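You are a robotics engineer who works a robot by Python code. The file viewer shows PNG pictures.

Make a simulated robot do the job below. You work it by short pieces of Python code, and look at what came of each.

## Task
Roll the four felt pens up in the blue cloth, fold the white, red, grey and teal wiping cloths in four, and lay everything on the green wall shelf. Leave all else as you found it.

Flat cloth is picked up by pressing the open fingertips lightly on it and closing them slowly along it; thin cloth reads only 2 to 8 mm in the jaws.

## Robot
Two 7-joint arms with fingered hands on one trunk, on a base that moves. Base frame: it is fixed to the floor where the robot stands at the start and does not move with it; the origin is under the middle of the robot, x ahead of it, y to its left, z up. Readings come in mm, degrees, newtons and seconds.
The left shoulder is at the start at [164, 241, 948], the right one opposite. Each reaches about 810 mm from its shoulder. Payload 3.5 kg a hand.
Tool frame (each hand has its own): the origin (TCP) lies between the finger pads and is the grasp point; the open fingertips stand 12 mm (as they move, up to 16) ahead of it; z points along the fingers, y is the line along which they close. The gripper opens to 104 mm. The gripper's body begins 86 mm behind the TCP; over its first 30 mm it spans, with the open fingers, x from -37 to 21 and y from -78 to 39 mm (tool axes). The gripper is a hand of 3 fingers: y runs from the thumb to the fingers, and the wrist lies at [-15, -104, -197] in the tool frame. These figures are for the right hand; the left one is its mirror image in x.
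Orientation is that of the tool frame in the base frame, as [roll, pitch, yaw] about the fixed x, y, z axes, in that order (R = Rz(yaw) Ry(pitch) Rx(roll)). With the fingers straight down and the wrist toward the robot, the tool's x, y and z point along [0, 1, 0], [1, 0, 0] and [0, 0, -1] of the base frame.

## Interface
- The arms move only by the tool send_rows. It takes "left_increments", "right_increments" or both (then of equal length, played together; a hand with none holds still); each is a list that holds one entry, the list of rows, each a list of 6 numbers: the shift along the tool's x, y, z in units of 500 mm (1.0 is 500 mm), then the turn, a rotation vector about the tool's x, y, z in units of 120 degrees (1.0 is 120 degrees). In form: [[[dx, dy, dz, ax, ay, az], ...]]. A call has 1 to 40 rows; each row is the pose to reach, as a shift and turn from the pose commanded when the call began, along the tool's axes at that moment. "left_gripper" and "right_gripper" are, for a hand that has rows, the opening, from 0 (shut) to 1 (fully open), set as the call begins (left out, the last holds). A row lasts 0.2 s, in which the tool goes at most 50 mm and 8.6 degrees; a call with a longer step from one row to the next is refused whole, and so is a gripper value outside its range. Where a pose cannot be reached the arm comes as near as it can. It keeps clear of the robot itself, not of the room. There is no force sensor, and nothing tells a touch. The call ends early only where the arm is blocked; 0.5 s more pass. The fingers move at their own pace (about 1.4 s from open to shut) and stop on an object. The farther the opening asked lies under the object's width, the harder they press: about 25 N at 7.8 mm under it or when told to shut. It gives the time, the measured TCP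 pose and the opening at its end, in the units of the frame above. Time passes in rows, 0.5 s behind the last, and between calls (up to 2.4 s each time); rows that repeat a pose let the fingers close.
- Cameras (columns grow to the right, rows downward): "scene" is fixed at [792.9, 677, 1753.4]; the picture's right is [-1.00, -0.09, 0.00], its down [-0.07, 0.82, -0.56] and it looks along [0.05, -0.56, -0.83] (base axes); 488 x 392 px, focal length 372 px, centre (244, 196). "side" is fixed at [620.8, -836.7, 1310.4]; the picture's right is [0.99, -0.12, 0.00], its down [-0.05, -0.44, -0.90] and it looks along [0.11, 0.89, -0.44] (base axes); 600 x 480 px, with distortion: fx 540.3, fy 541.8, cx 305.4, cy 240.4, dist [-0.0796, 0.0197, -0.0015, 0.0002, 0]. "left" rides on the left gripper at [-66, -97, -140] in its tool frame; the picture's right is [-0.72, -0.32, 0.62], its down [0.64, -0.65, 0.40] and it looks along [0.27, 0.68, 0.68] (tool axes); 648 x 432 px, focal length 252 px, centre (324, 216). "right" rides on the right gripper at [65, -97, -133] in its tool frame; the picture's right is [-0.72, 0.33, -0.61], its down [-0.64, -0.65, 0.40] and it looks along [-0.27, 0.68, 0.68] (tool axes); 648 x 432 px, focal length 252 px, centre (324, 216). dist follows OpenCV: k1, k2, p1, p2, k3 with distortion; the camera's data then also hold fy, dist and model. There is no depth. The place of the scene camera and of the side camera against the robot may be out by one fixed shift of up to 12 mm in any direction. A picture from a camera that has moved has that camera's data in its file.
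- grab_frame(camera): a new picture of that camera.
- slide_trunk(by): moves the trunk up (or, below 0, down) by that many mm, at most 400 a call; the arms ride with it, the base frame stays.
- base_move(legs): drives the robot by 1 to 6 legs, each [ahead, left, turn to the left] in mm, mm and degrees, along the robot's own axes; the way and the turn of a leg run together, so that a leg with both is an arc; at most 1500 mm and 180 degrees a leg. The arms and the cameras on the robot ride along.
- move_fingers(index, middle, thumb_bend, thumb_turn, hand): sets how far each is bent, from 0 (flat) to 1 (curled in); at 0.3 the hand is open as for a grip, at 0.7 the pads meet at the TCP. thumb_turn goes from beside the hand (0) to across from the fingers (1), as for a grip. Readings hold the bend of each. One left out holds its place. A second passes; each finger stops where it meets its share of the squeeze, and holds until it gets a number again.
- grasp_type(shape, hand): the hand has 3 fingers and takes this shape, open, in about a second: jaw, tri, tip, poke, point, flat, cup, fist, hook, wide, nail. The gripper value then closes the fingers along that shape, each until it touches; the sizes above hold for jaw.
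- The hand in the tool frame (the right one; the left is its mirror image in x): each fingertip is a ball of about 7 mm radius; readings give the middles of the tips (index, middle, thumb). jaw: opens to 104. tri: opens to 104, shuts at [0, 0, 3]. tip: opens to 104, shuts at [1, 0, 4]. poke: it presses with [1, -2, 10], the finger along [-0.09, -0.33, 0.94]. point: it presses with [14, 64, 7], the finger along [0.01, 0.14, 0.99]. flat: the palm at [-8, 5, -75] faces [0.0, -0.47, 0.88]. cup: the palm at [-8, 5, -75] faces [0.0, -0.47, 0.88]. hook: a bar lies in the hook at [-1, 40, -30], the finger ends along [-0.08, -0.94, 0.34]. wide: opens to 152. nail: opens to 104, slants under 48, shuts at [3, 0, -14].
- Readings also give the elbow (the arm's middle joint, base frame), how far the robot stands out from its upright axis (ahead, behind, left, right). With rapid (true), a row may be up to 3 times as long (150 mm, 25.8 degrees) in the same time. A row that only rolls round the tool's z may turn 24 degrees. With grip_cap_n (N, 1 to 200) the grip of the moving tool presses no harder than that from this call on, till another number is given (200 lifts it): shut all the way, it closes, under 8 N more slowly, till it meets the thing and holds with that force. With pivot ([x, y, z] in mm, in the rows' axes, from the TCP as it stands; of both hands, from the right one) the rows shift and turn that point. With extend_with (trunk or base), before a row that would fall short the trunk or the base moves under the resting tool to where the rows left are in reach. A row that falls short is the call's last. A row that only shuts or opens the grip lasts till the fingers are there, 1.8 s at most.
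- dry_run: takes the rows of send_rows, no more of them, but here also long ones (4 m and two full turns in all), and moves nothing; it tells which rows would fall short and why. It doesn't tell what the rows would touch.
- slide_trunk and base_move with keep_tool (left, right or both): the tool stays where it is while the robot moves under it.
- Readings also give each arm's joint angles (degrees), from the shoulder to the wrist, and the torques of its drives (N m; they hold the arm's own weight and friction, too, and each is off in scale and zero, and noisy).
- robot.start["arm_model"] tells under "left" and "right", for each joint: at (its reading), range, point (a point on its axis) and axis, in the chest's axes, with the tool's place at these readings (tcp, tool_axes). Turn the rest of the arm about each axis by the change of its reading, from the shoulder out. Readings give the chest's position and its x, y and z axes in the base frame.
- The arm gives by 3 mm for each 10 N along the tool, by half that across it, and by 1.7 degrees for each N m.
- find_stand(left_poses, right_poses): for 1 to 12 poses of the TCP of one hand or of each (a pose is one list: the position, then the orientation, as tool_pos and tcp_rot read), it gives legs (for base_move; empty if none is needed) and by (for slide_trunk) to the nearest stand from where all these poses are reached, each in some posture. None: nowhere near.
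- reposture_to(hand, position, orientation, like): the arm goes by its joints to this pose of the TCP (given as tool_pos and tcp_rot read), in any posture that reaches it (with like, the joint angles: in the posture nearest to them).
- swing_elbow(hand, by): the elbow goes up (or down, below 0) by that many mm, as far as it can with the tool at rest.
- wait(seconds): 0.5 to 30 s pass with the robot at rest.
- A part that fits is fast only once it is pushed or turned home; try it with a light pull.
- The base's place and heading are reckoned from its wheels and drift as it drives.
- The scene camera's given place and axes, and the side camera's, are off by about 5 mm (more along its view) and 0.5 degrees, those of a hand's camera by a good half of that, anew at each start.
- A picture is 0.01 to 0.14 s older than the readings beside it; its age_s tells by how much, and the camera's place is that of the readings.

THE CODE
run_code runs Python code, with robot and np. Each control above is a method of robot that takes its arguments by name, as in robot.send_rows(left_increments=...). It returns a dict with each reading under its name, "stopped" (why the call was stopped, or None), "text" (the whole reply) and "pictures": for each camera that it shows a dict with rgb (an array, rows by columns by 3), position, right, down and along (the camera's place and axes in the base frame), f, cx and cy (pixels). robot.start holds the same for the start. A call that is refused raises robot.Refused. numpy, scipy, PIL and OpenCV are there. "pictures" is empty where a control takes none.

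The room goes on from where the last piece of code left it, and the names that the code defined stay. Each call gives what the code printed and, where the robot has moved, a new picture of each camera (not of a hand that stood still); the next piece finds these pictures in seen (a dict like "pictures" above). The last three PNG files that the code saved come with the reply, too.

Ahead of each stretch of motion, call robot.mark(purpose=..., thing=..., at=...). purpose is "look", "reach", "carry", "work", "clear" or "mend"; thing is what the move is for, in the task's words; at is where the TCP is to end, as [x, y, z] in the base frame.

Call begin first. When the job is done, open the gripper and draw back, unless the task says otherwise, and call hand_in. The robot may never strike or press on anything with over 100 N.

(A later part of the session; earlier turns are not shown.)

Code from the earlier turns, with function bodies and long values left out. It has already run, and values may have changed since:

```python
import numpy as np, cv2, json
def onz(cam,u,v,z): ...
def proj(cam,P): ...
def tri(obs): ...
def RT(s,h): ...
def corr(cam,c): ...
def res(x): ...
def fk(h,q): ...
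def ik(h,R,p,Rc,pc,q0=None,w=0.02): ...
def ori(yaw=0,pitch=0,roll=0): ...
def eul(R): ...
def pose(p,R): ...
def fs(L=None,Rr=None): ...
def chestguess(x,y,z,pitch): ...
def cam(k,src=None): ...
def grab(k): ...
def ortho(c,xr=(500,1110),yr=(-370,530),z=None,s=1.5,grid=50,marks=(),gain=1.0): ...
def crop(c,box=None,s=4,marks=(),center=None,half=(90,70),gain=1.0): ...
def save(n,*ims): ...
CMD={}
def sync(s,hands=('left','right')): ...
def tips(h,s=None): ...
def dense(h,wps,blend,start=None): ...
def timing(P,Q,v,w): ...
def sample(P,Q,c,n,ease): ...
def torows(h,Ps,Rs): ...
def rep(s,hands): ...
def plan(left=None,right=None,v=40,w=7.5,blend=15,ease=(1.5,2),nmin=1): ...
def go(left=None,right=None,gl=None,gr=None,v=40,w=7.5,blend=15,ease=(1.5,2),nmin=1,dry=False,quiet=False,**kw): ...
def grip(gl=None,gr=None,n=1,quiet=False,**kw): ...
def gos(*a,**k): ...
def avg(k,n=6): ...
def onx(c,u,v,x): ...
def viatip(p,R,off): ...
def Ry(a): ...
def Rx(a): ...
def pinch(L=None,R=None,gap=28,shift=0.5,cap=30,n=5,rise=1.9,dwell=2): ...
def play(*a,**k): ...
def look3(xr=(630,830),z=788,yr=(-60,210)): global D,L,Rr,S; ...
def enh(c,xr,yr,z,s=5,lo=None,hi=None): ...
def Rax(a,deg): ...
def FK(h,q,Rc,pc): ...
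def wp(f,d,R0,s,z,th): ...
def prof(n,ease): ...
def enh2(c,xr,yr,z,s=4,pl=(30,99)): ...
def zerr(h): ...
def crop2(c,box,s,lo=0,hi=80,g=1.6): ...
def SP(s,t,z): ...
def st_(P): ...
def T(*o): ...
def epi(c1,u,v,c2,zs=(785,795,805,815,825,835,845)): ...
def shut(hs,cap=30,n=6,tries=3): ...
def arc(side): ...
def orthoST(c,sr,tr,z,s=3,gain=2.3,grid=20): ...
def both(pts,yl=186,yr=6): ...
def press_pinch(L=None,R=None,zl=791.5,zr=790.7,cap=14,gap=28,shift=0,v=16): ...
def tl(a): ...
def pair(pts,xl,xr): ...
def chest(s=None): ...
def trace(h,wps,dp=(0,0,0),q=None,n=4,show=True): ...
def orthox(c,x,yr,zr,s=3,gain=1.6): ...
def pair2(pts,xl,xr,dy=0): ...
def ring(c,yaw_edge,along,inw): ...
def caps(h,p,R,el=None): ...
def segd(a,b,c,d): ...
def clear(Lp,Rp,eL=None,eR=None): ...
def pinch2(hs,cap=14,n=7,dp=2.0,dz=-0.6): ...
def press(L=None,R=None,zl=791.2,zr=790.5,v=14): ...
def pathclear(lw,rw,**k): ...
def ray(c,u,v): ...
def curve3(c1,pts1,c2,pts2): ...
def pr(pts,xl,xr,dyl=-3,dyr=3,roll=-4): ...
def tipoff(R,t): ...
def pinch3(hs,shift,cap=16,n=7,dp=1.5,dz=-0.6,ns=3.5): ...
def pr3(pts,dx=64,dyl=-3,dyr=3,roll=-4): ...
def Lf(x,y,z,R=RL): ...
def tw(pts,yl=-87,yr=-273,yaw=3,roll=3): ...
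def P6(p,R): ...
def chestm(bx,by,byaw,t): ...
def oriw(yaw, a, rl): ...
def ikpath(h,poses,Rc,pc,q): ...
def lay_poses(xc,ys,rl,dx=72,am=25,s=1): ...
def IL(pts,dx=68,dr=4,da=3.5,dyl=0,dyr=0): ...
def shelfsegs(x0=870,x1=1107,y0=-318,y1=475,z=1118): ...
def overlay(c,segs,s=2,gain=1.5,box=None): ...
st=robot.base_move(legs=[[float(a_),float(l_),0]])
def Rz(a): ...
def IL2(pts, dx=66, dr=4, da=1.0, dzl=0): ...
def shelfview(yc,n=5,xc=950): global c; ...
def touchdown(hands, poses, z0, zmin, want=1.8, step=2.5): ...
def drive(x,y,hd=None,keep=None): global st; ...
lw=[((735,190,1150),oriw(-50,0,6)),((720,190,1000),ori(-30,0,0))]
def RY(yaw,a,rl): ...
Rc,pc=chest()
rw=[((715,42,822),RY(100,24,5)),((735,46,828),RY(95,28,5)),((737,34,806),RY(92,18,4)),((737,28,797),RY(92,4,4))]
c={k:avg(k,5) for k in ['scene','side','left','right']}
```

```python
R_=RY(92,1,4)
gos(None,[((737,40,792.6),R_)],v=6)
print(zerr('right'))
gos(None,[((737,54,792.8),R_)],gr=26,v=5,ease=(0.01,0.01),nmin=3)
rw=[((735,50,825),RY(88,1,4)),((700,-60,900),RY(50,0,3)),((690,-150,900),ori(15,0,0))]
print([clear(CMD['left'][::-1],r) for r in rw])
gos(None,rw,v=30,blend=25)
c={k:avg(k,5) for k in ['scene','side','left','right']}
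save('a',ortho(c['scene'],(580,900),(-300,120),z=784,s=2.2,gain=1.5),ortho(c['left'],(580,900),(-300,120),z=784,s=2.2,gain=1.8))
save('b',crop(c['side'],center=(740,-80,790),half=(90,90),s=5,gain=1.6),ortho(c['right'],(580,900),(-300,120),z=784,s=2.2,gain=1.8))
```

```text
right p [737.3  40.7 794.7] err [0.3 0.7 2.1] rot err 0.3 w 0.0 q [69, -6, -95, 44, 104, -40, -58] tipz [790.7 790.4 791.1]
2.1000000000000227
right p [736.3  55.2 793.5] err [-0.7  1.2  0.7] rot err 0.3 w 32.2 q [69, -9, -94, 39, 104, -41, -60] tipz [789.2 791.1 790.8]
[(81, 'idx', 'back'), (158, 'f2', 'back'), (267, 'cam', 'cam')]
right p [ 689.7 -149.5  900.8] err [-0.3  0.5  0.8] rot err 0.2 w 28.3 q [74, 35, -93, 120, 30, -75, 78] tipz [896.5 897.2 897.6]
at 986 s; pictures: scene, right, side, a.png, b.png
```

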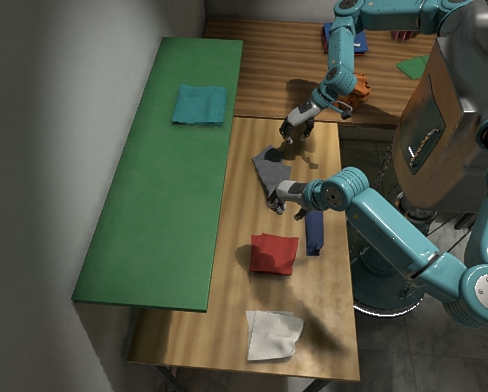

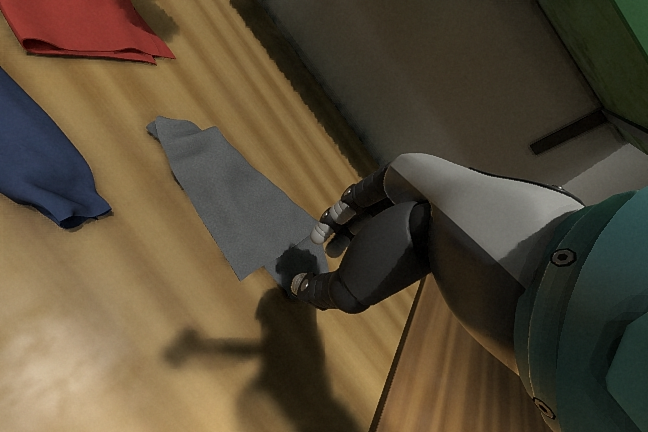

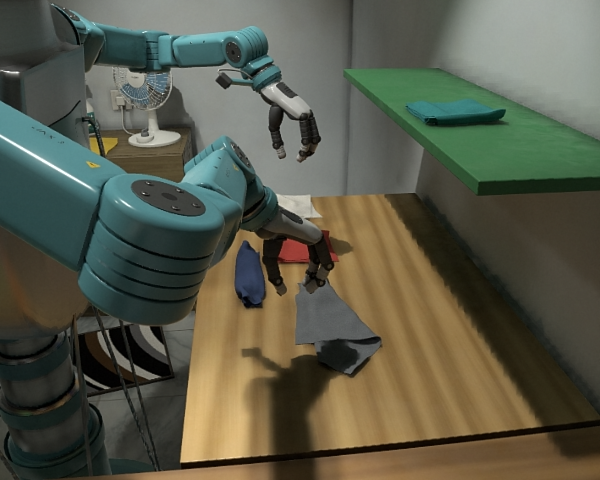

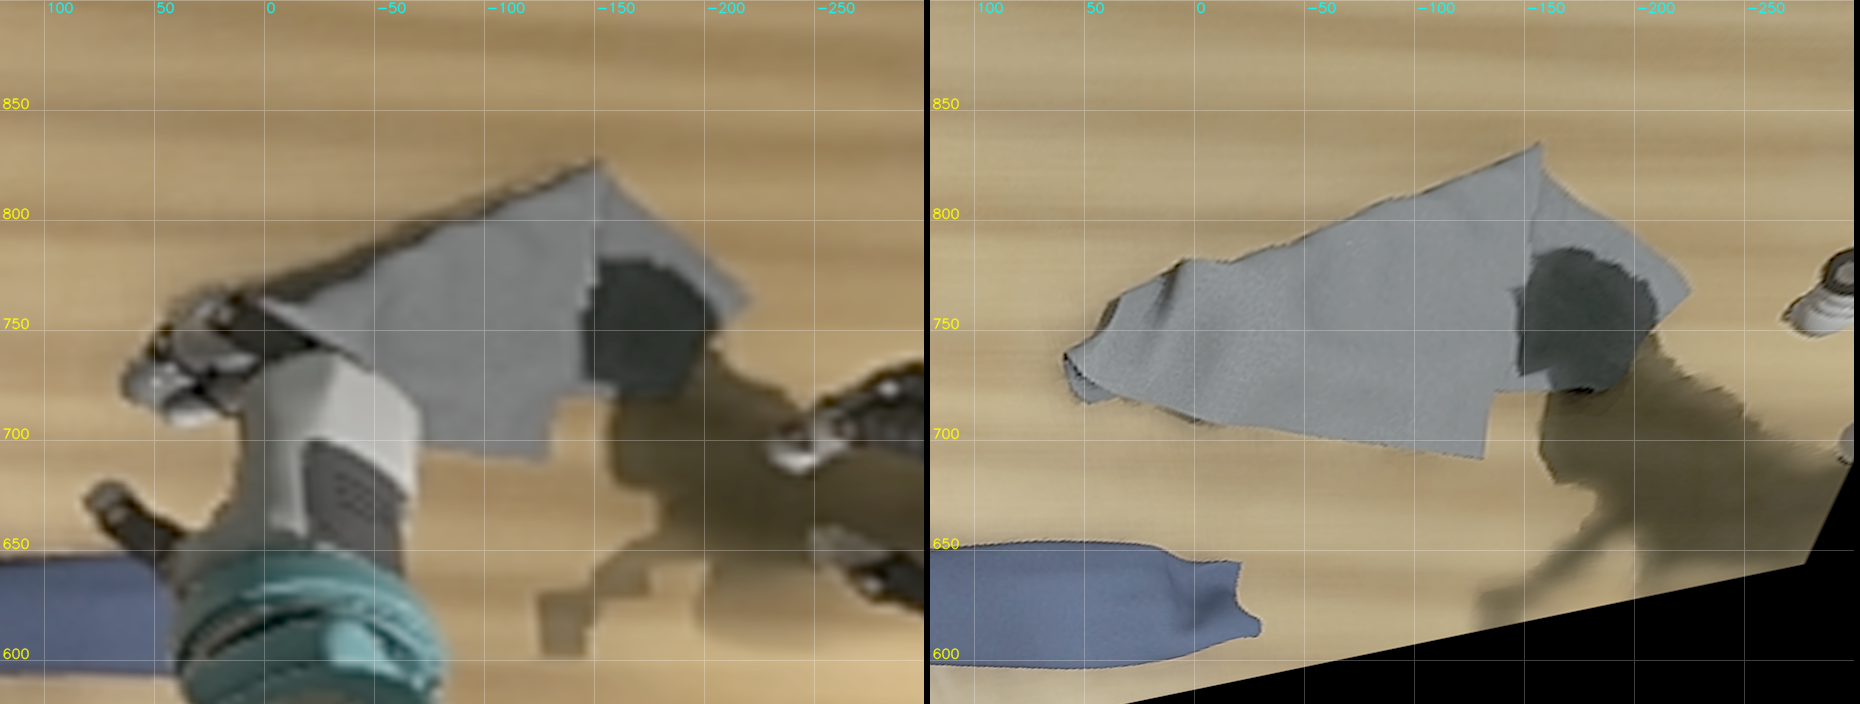

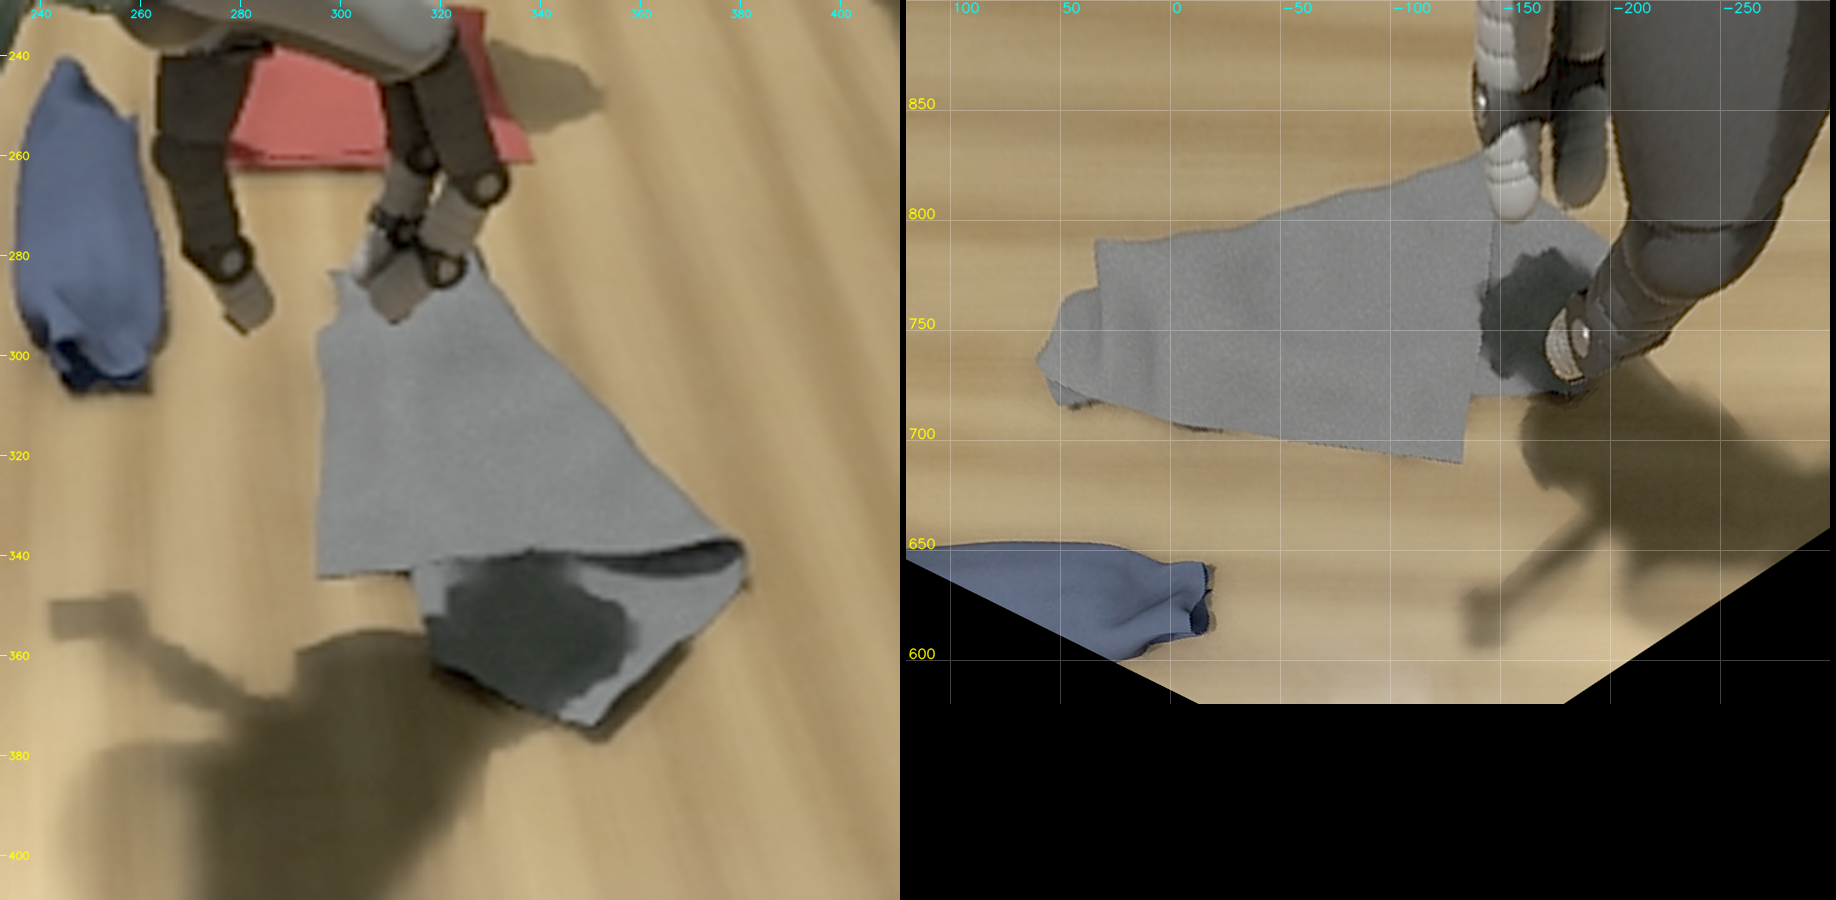

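```python
R_=RY(80,1,9)
rw=[((700,-100,860),RY(55,1,7)),((710,-70,812),R_)]
print([clear(CMD['left'][::-1],r) for r in rw])
gos(None,rw,v=25,gr=88,blend=20)
t=tips('right'); print(t)
c={k:avg(k,5) for k in ['left','right']}
mk=[(p[0],p[1],784) for p in t]
save('a',ortho(c['left'],(640,860),(-200,80),z=784,s=3,gain=1.8,marks=mk),ortho(c['right'],(640,860),(-200,80),z=784,s=3,gain=1.8,marks=mk))
```

```text
[(204, 'f2', 'back'), (191, 'idx', 'back')]
right p [709.8 -69.1 812.7] err [-0.2  0.9  0.7] rot err 0.1 w 87.9 q [87, 17, -123, 88, 66, -16, 6] tipz [808.6 811.8 808.2]
[[ 713.6  -17.9  808.6]
 [ 729.5  -21.1  811.8]
 [ 701.7 -119.8  808.2]]
at 989 s; pictures: scene, right, side, a.png
```

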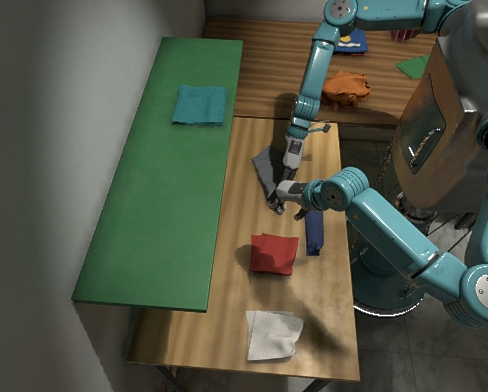

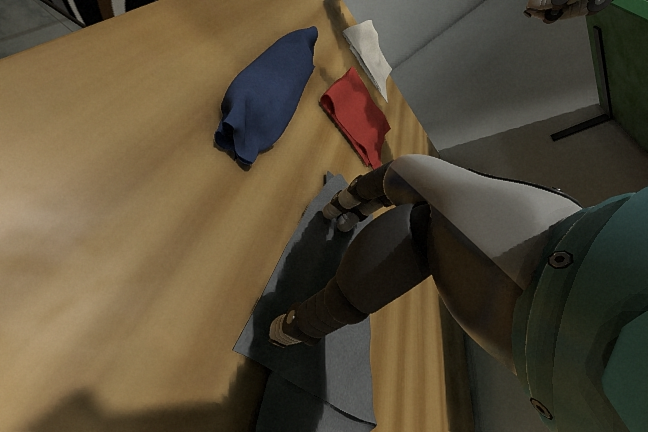

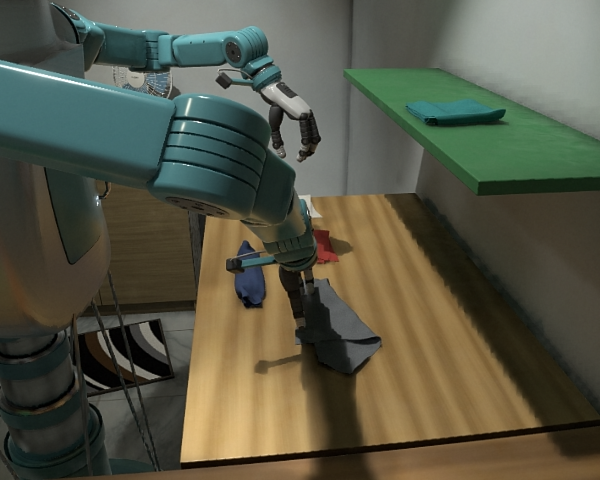

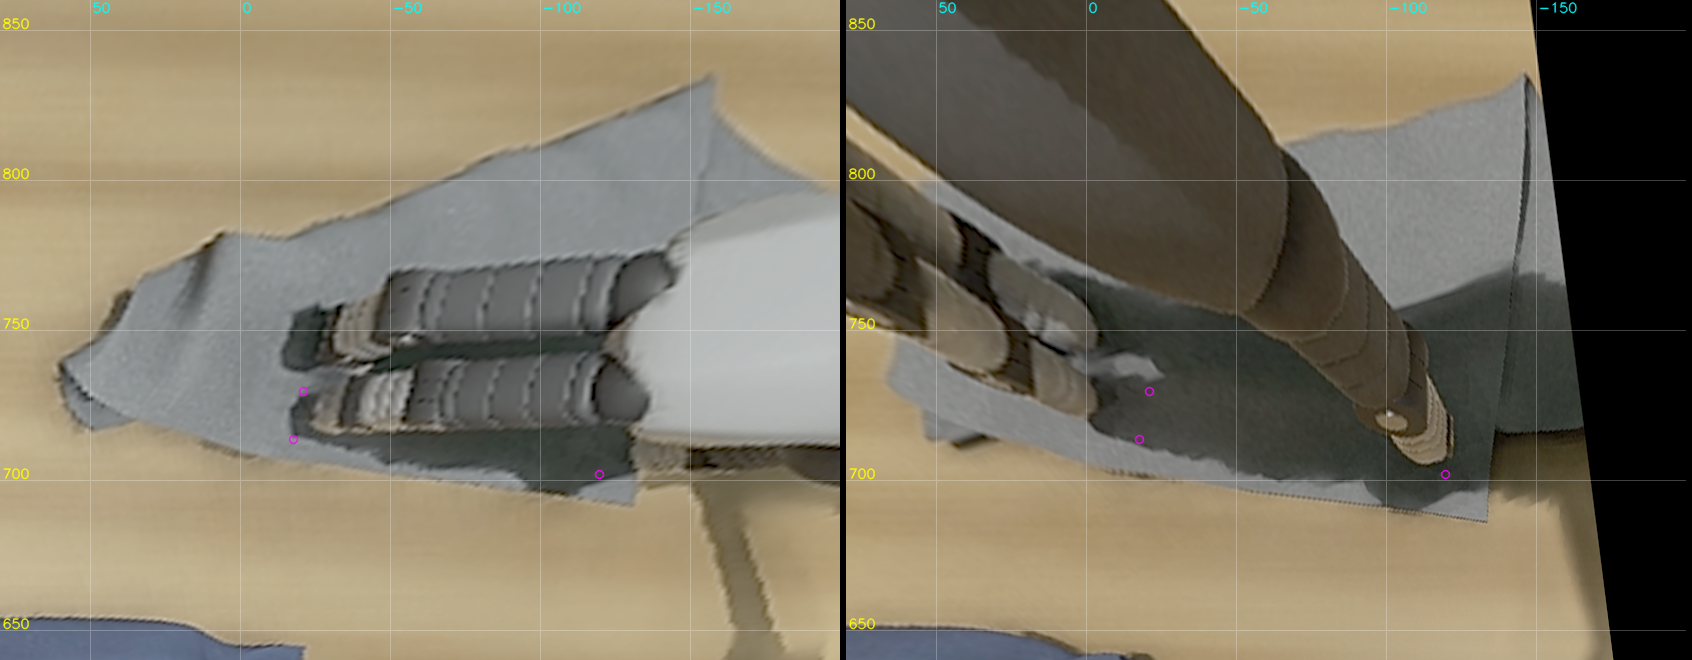

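```python
z=touchdown(['right'],{'right':((709,-70),R_)},{'right':791.8},788)
zz=z['right']
gos(None,[((706,-125,zz),R_),((680,-150,zz),R_),((618,-178,zz),R_)],v=12,blend=12)
print(zerr('right'))
c={k:avg(k,5) for k in ['scene','side','left','right']}
save('a',ortho(c['scene'],(540,860),(-340,80),z=784,s=2.2,gain=1.5),ortho(c['left'],(540,860),(-340,80),z=784,s=2.2,gain=1.8))
save('b',crop(c['side'],center=(700,-150,790),half=(100,90),s=5,gain=1.6),crop(c['right'],box=(200,100,560,432),s=2.7,gain=2))
```

```text
{'right': (791.8, 0.6, [788.2, 791.4, 788.0])}
{'right': (789.3, 2.5, [787.6, 790.8, 787.4])}
right p [ 618.6 -176.   791.7] err [0.6 2.  2.4] rot err 0.2 w 88.2 q [74, 44, -115, 111, 40, -24, 10] tipz [787.3 790.8 788.2]
2.3999999999999773
at 994 s; pictures: scene, right, side, a.png, b.png
```

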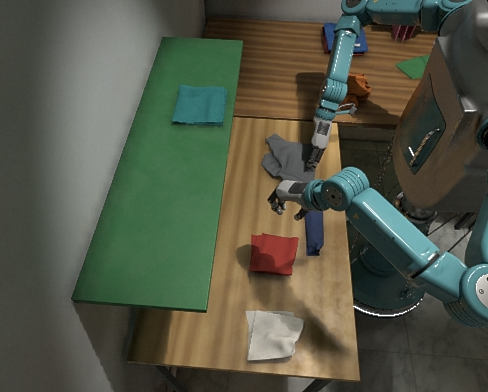

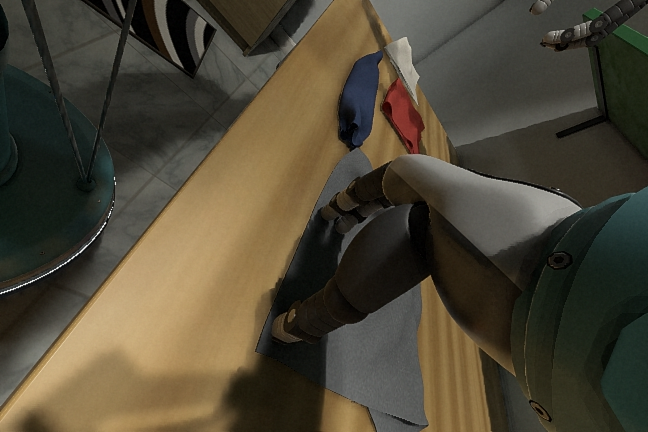

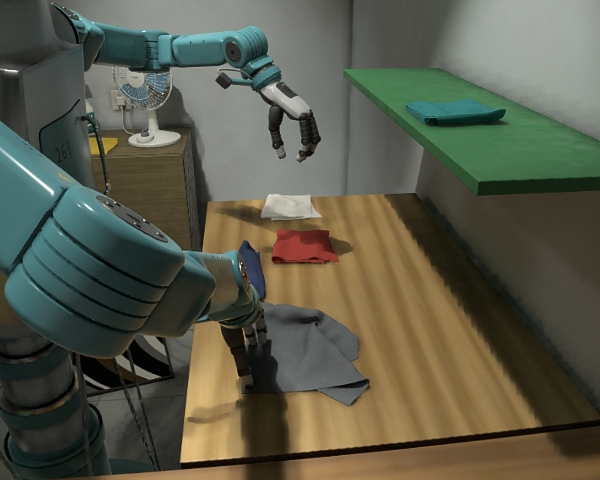

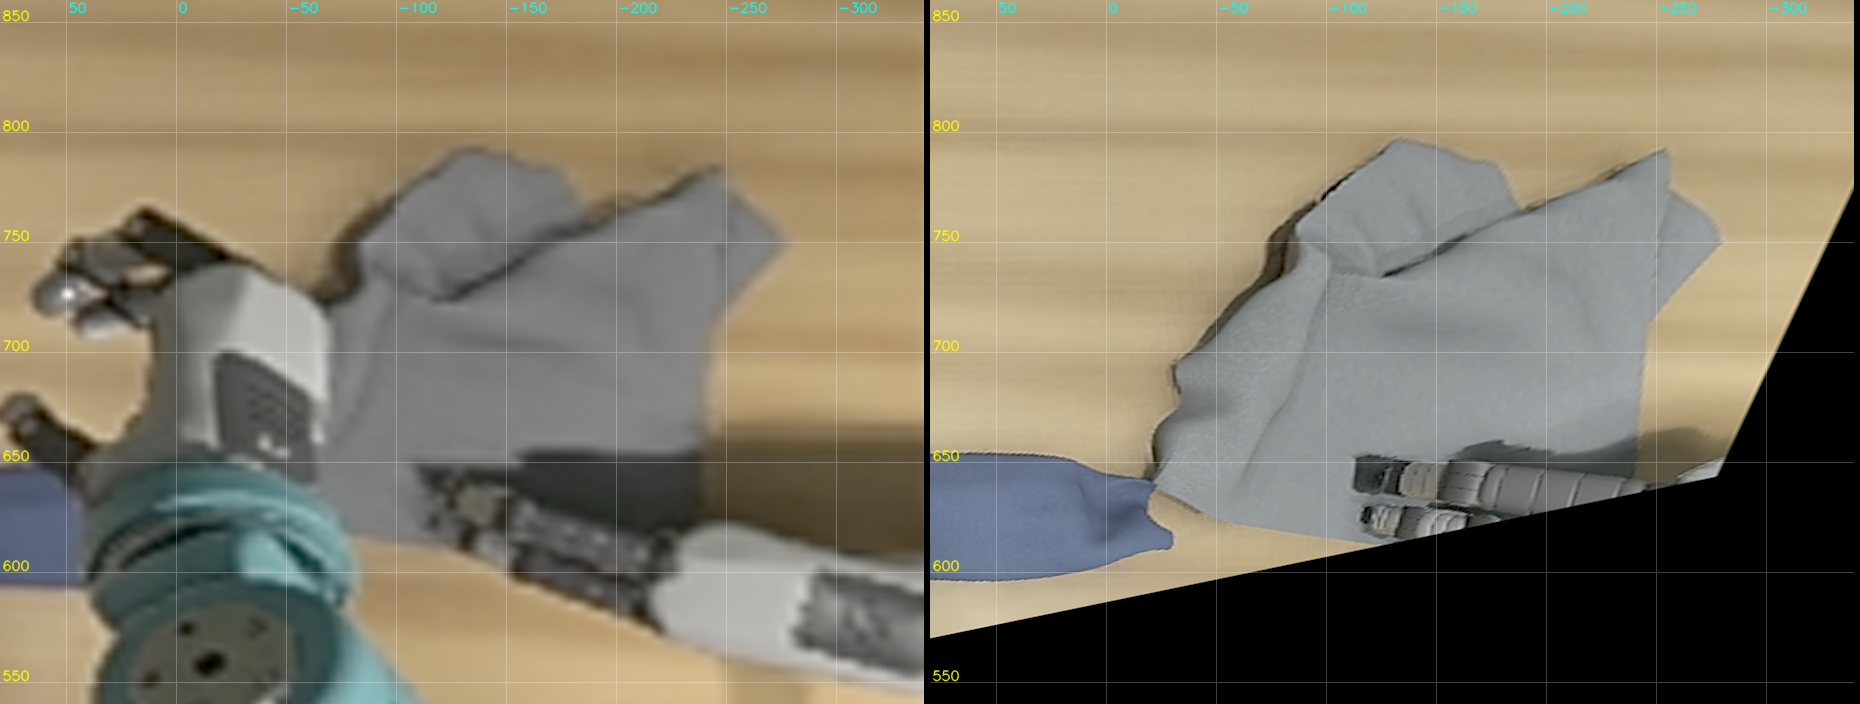

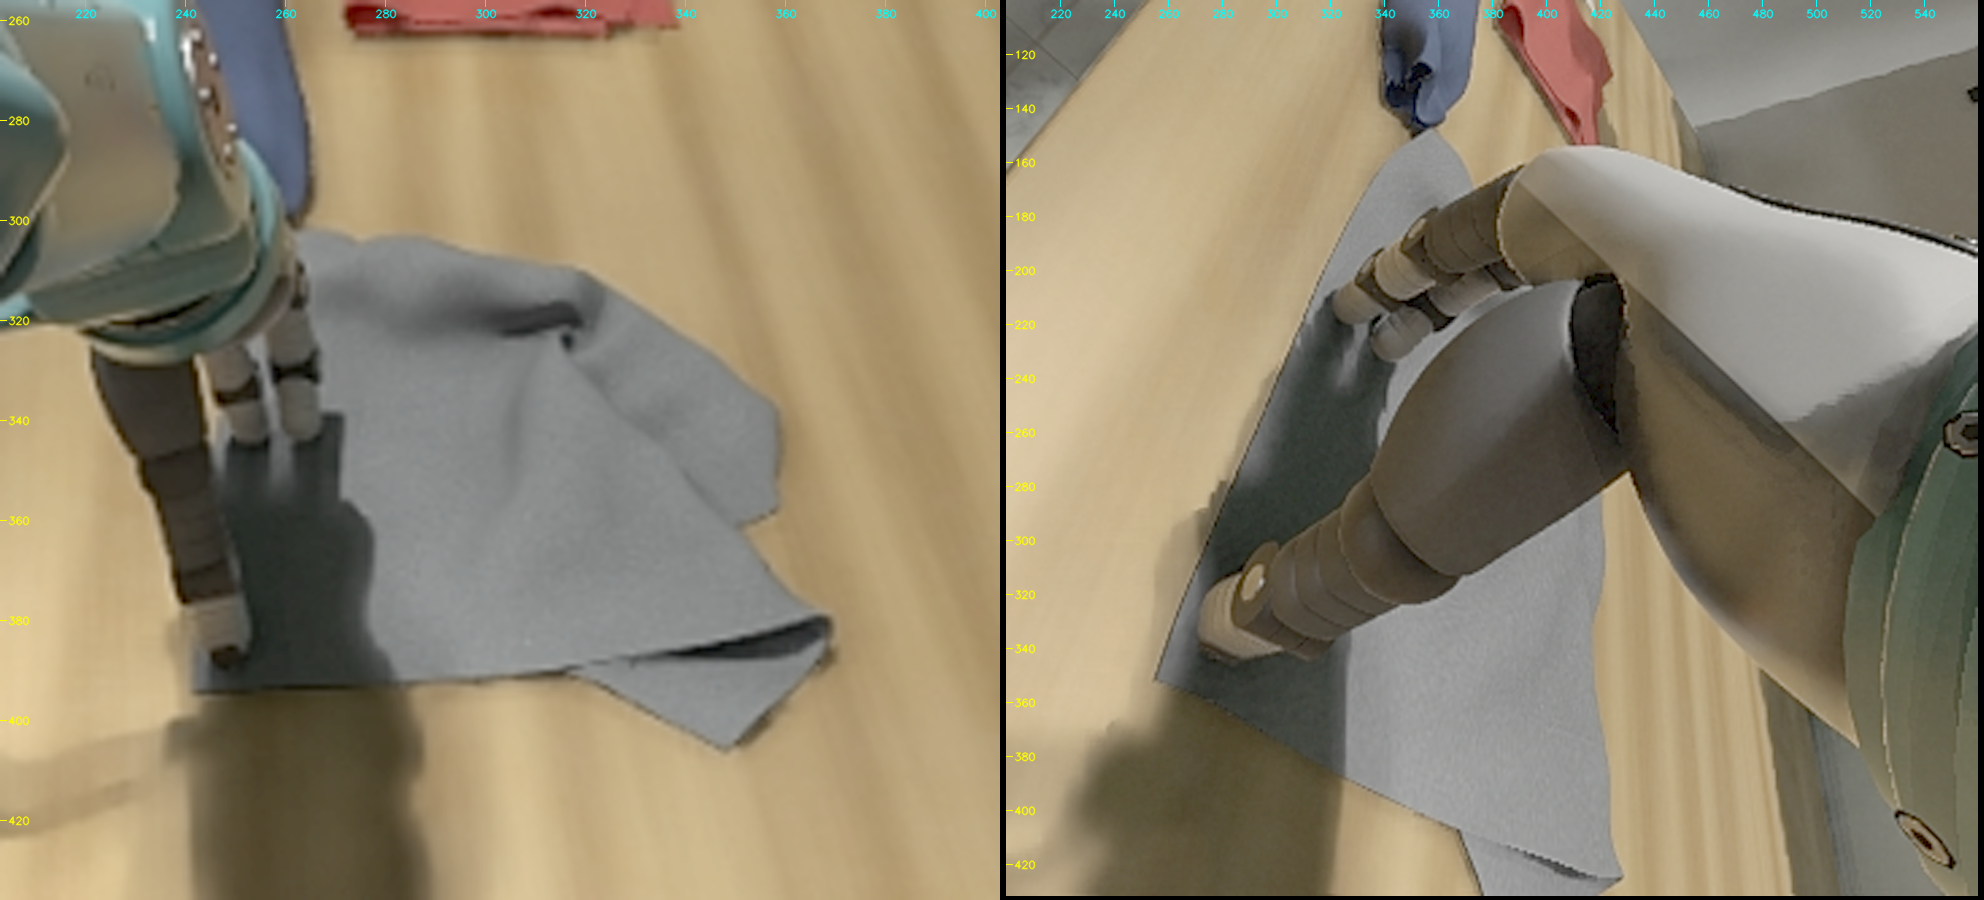

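```python
gos(None,[((612,-232,zz),R_)],v=12)
rw=[((612,-232,830),R_),((635,-265,860),ori(30,0,0)),((635,-268,850),ori(-5,1,0))]
lw=[((700,60,930),ori(-20,0,0)),((665,-70,850),ori(-12,1,0))]
print(pathclear(lw,rw,v=25))
gos(None,rw,v=25,blend=20,gr=30)
c={k:avg(k,5) for k in ['scene','side','left','right']}
save('a',ortho(c['scene'],(540,860),(-360,20),z=784,s=2.4,gain=1.5),ortho(c['left'],(540,860),(-360,20),z=784,s=2.4,gain=1.8))
save('b',crop(c['side'],center=(700,-190,790),half=(100,90),s=5,gain=1.6),crop(c['right'],box=(60,40,420,400),s=2.5,gain=2))
```

```text
right p [ 611.8 -229.1  792.1] err [-0.2  2.9  2.8] rot err 0.1 w 81.5 q [79, 52, -122, 113, 45, -17, 3] tipz [788.2 790.  788.2]
(34, 'cam', 'cam', 14)
right p [ 635.1 -267.1  850.2] err [0.1 0.9 0.2] rot err 0.3 w 30.0 q [57, 53, -91, 131, 12, -81, 92] tipz [846.7 846.5 846.4]
at 999 s; pictures: scene, right, side, a.png, b.png
```

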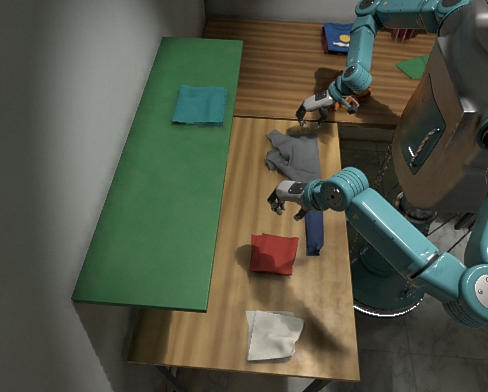

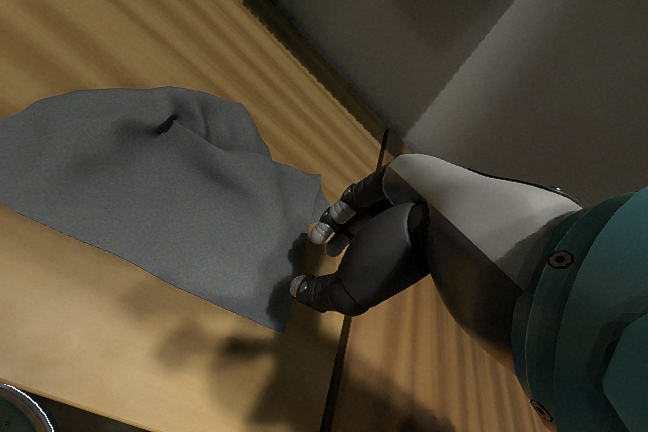

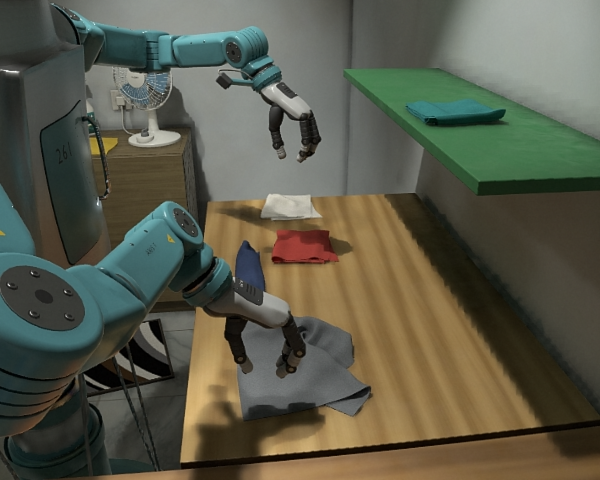

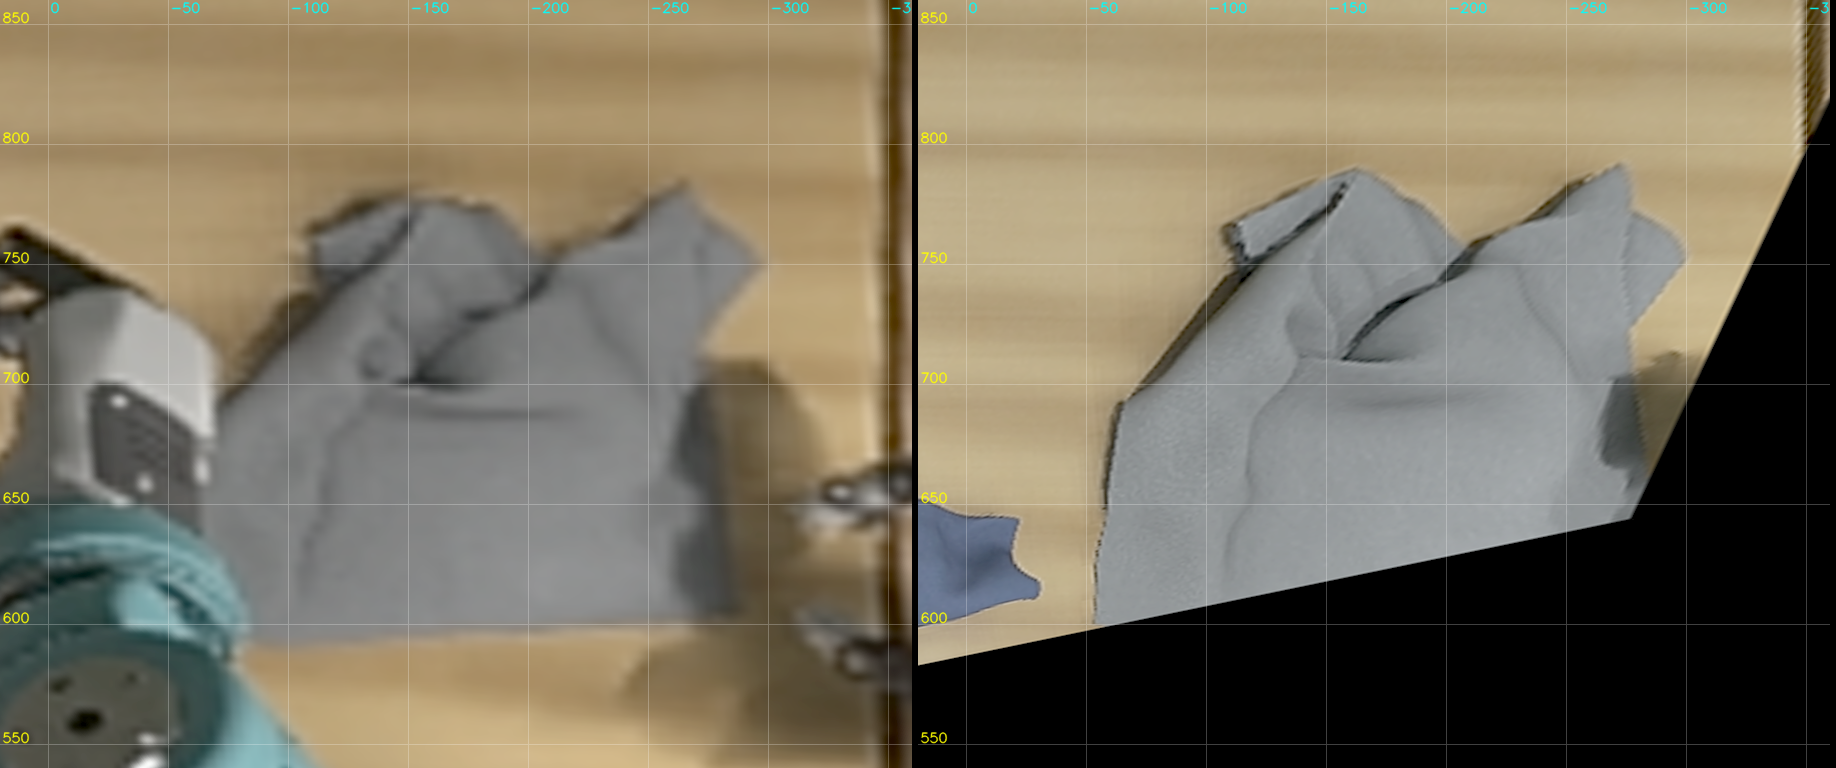

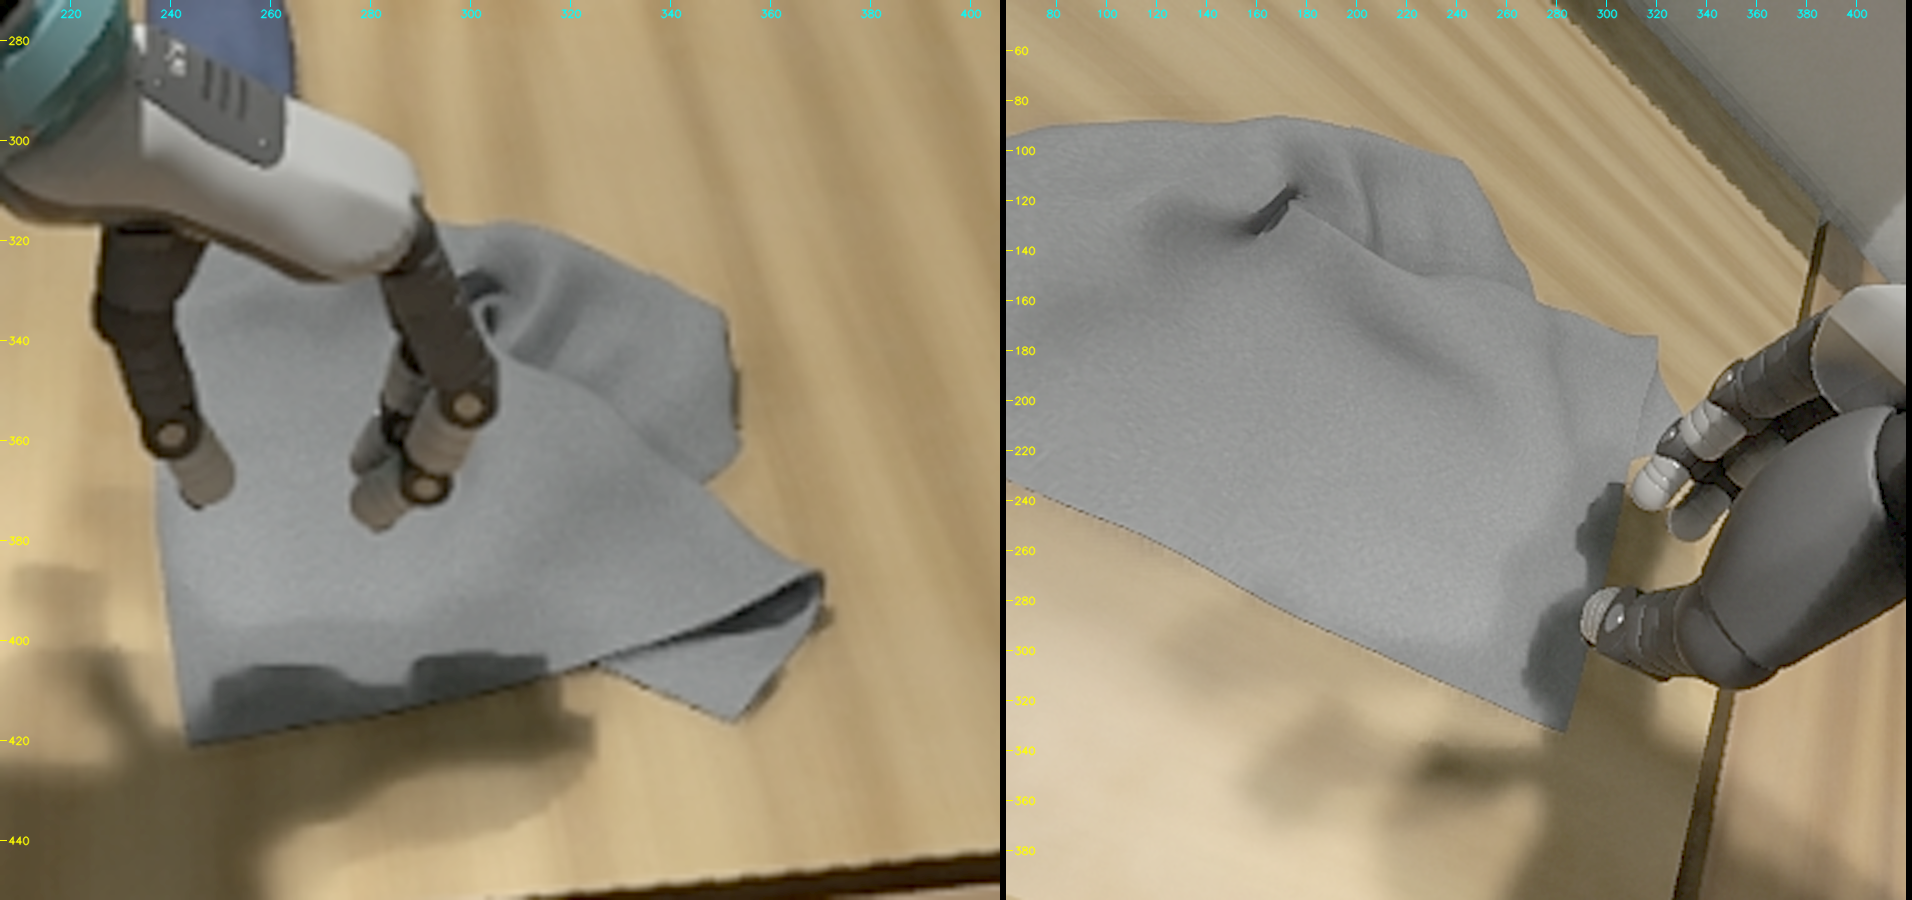

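```python
robot.mark(purpose="reach",thing="grey wiping cloth",at=[626,-174,793])
RL=ori(-1,1,-1);RR=ori(5,1,1)
lw=[((690,30,920),ori(-18,0,0)),((630,-72,850),ori(-5,1,-1)),((621,-81,815),RL)]
rw=[((635,-268,845),ori(0,1,0)),((632,-267,815),RR)]
pcq=pathclear(lw,rw,v=30); print(pcq); assert pcq[0]>=8
gos(lw,rw,v=30,blend=25,gl=30,gr=30)
c={k:avg(k,5) for k in ['left','right']}
mk=[(p[0],p[1],783) for h in ('left','right') for p in tips(h)]
save('a',ortho(c['left'],(560,720),(-320,-30),z=783,s=3,gain=1.8,marks=mk,grid=25),ortho(c['right'],(560,720),(-320,-30),z=783,s=3,gain=1.8,marks=mk,grid=25))
```

```text
(23, 'cam', 'cam', 13)
left p [620.5 -80.5 815.1] err [-0.5  0.5  0.1] rot err 0.3 w 28.0 q [42, 16, -83, 110, 0, -94, 83] tipz [811.4 811.3 811. ]
right p [ 632.1 -266.4  815.8] err [0.1 0.6 0.4] rot err 0.3 w 30.0 q [54, 55, -94, 126, 8, -67, 86] tipz [812.3 811.9 812.1]
at 1003 s; pictures: scene, right, left, side, a.png
```

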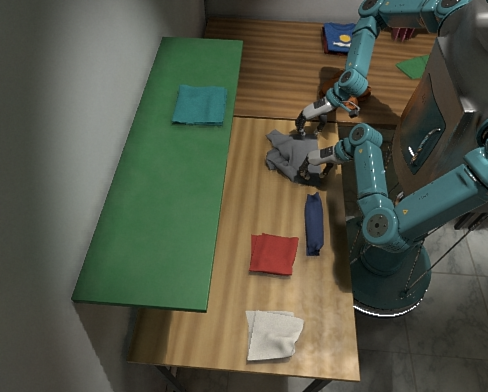

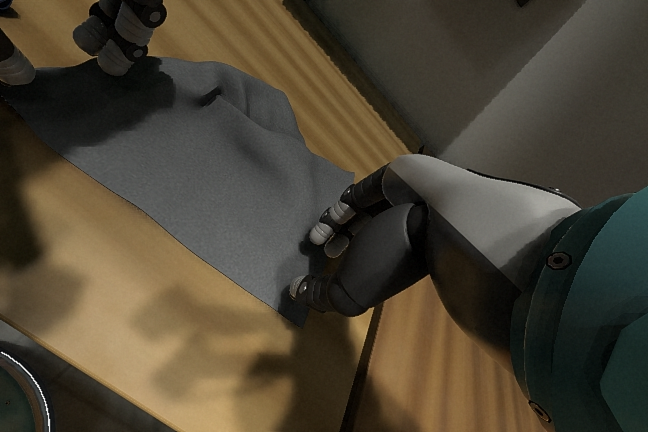

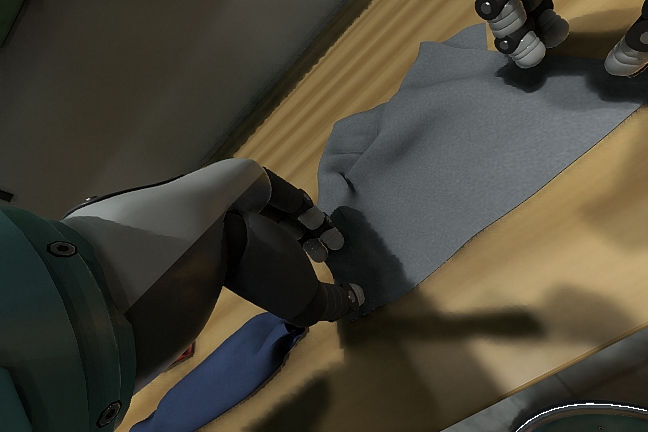

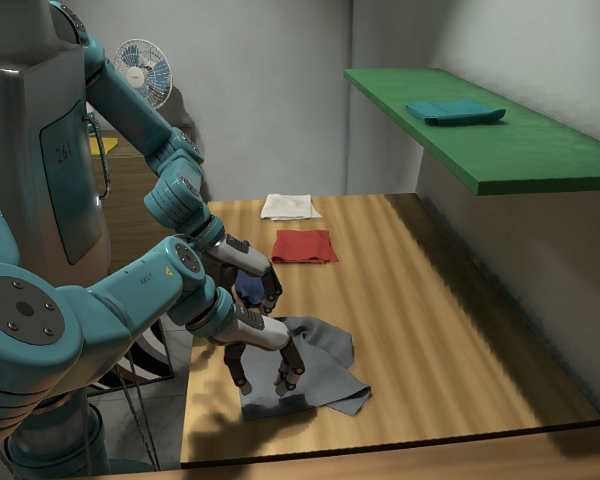

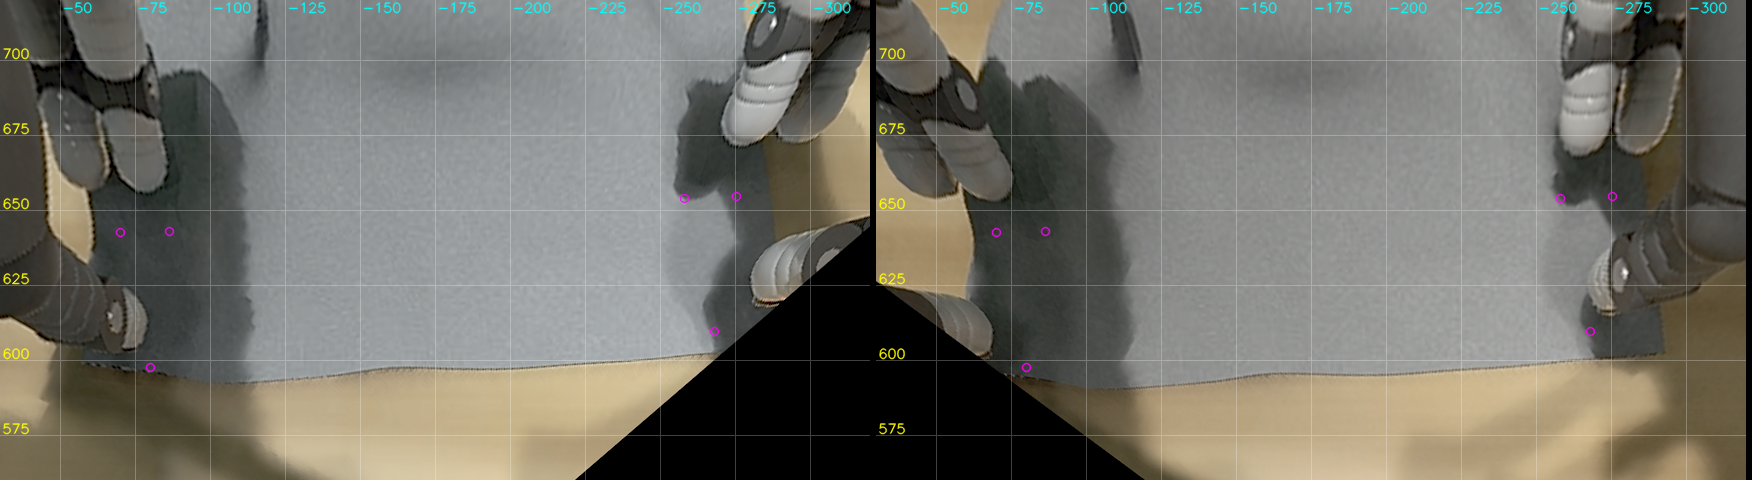

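```python
z=touchdown(['left','right'],{'left':((626.5,-83),RL),'right':((632.5,-267),RR)},{'left':790.5,'right':790.0},786)
robot.mark(purpose="work",thing="grey wiping cloth",at=[640,-175,825])
pinch2(['left','right'],cap=14,dp=1.5,dz=-.6)
gos([((632,-83,826),RL)],[((636,-267,826),RR)],v=10)
c={k:avg(k,5) for k in ['side','left','right']}
save('b',crop(c['side'],center=(660,-190,800),half=(80,75),s=6,gain=1.6))
save('c',crop(c['left'],box=(260,0,648,380),s=2.2,gain=2),crop(c['right'],box=(0,0,388,380),s=2.2,gain=2))
```

```text
{'left': (790.5, 2.6, [789.4, 789.3, 789.7]), 'right': (790.0, 2.6, [789.3, 788.8, 788.7])}
[('left', 0.0, np.float64(3.9), [[-5.8, 3.7, 4.8], [10.0, 4.7, 4.5], [-0.2, -10.0, 3.7]]), ('right', 0.0, np.float64(4.5), [[4.7, 2.7, 4.3], [-10.8, 2.3, 4.6], [-0.8, -11.3, 3.5]])]
left p [632.1 -82.9 825.7] err [ 0.1  0.1 -0.3] rot err 0.2 w 0.0 q [44, 15, -82, 110, 2, -94, 82] tipz [821.9 821.1 821.7]
right p [ 635.7 -266.7  826.6] err [-0.3  0.3  0.6] rot err 0.3 w 0.0 q [56, 56, -93, 128, 10, -67, 85] tipz [822.7 821.8 822.4]
at 1008 s; pictures: scene, right, left, side, b.png, c.png
```

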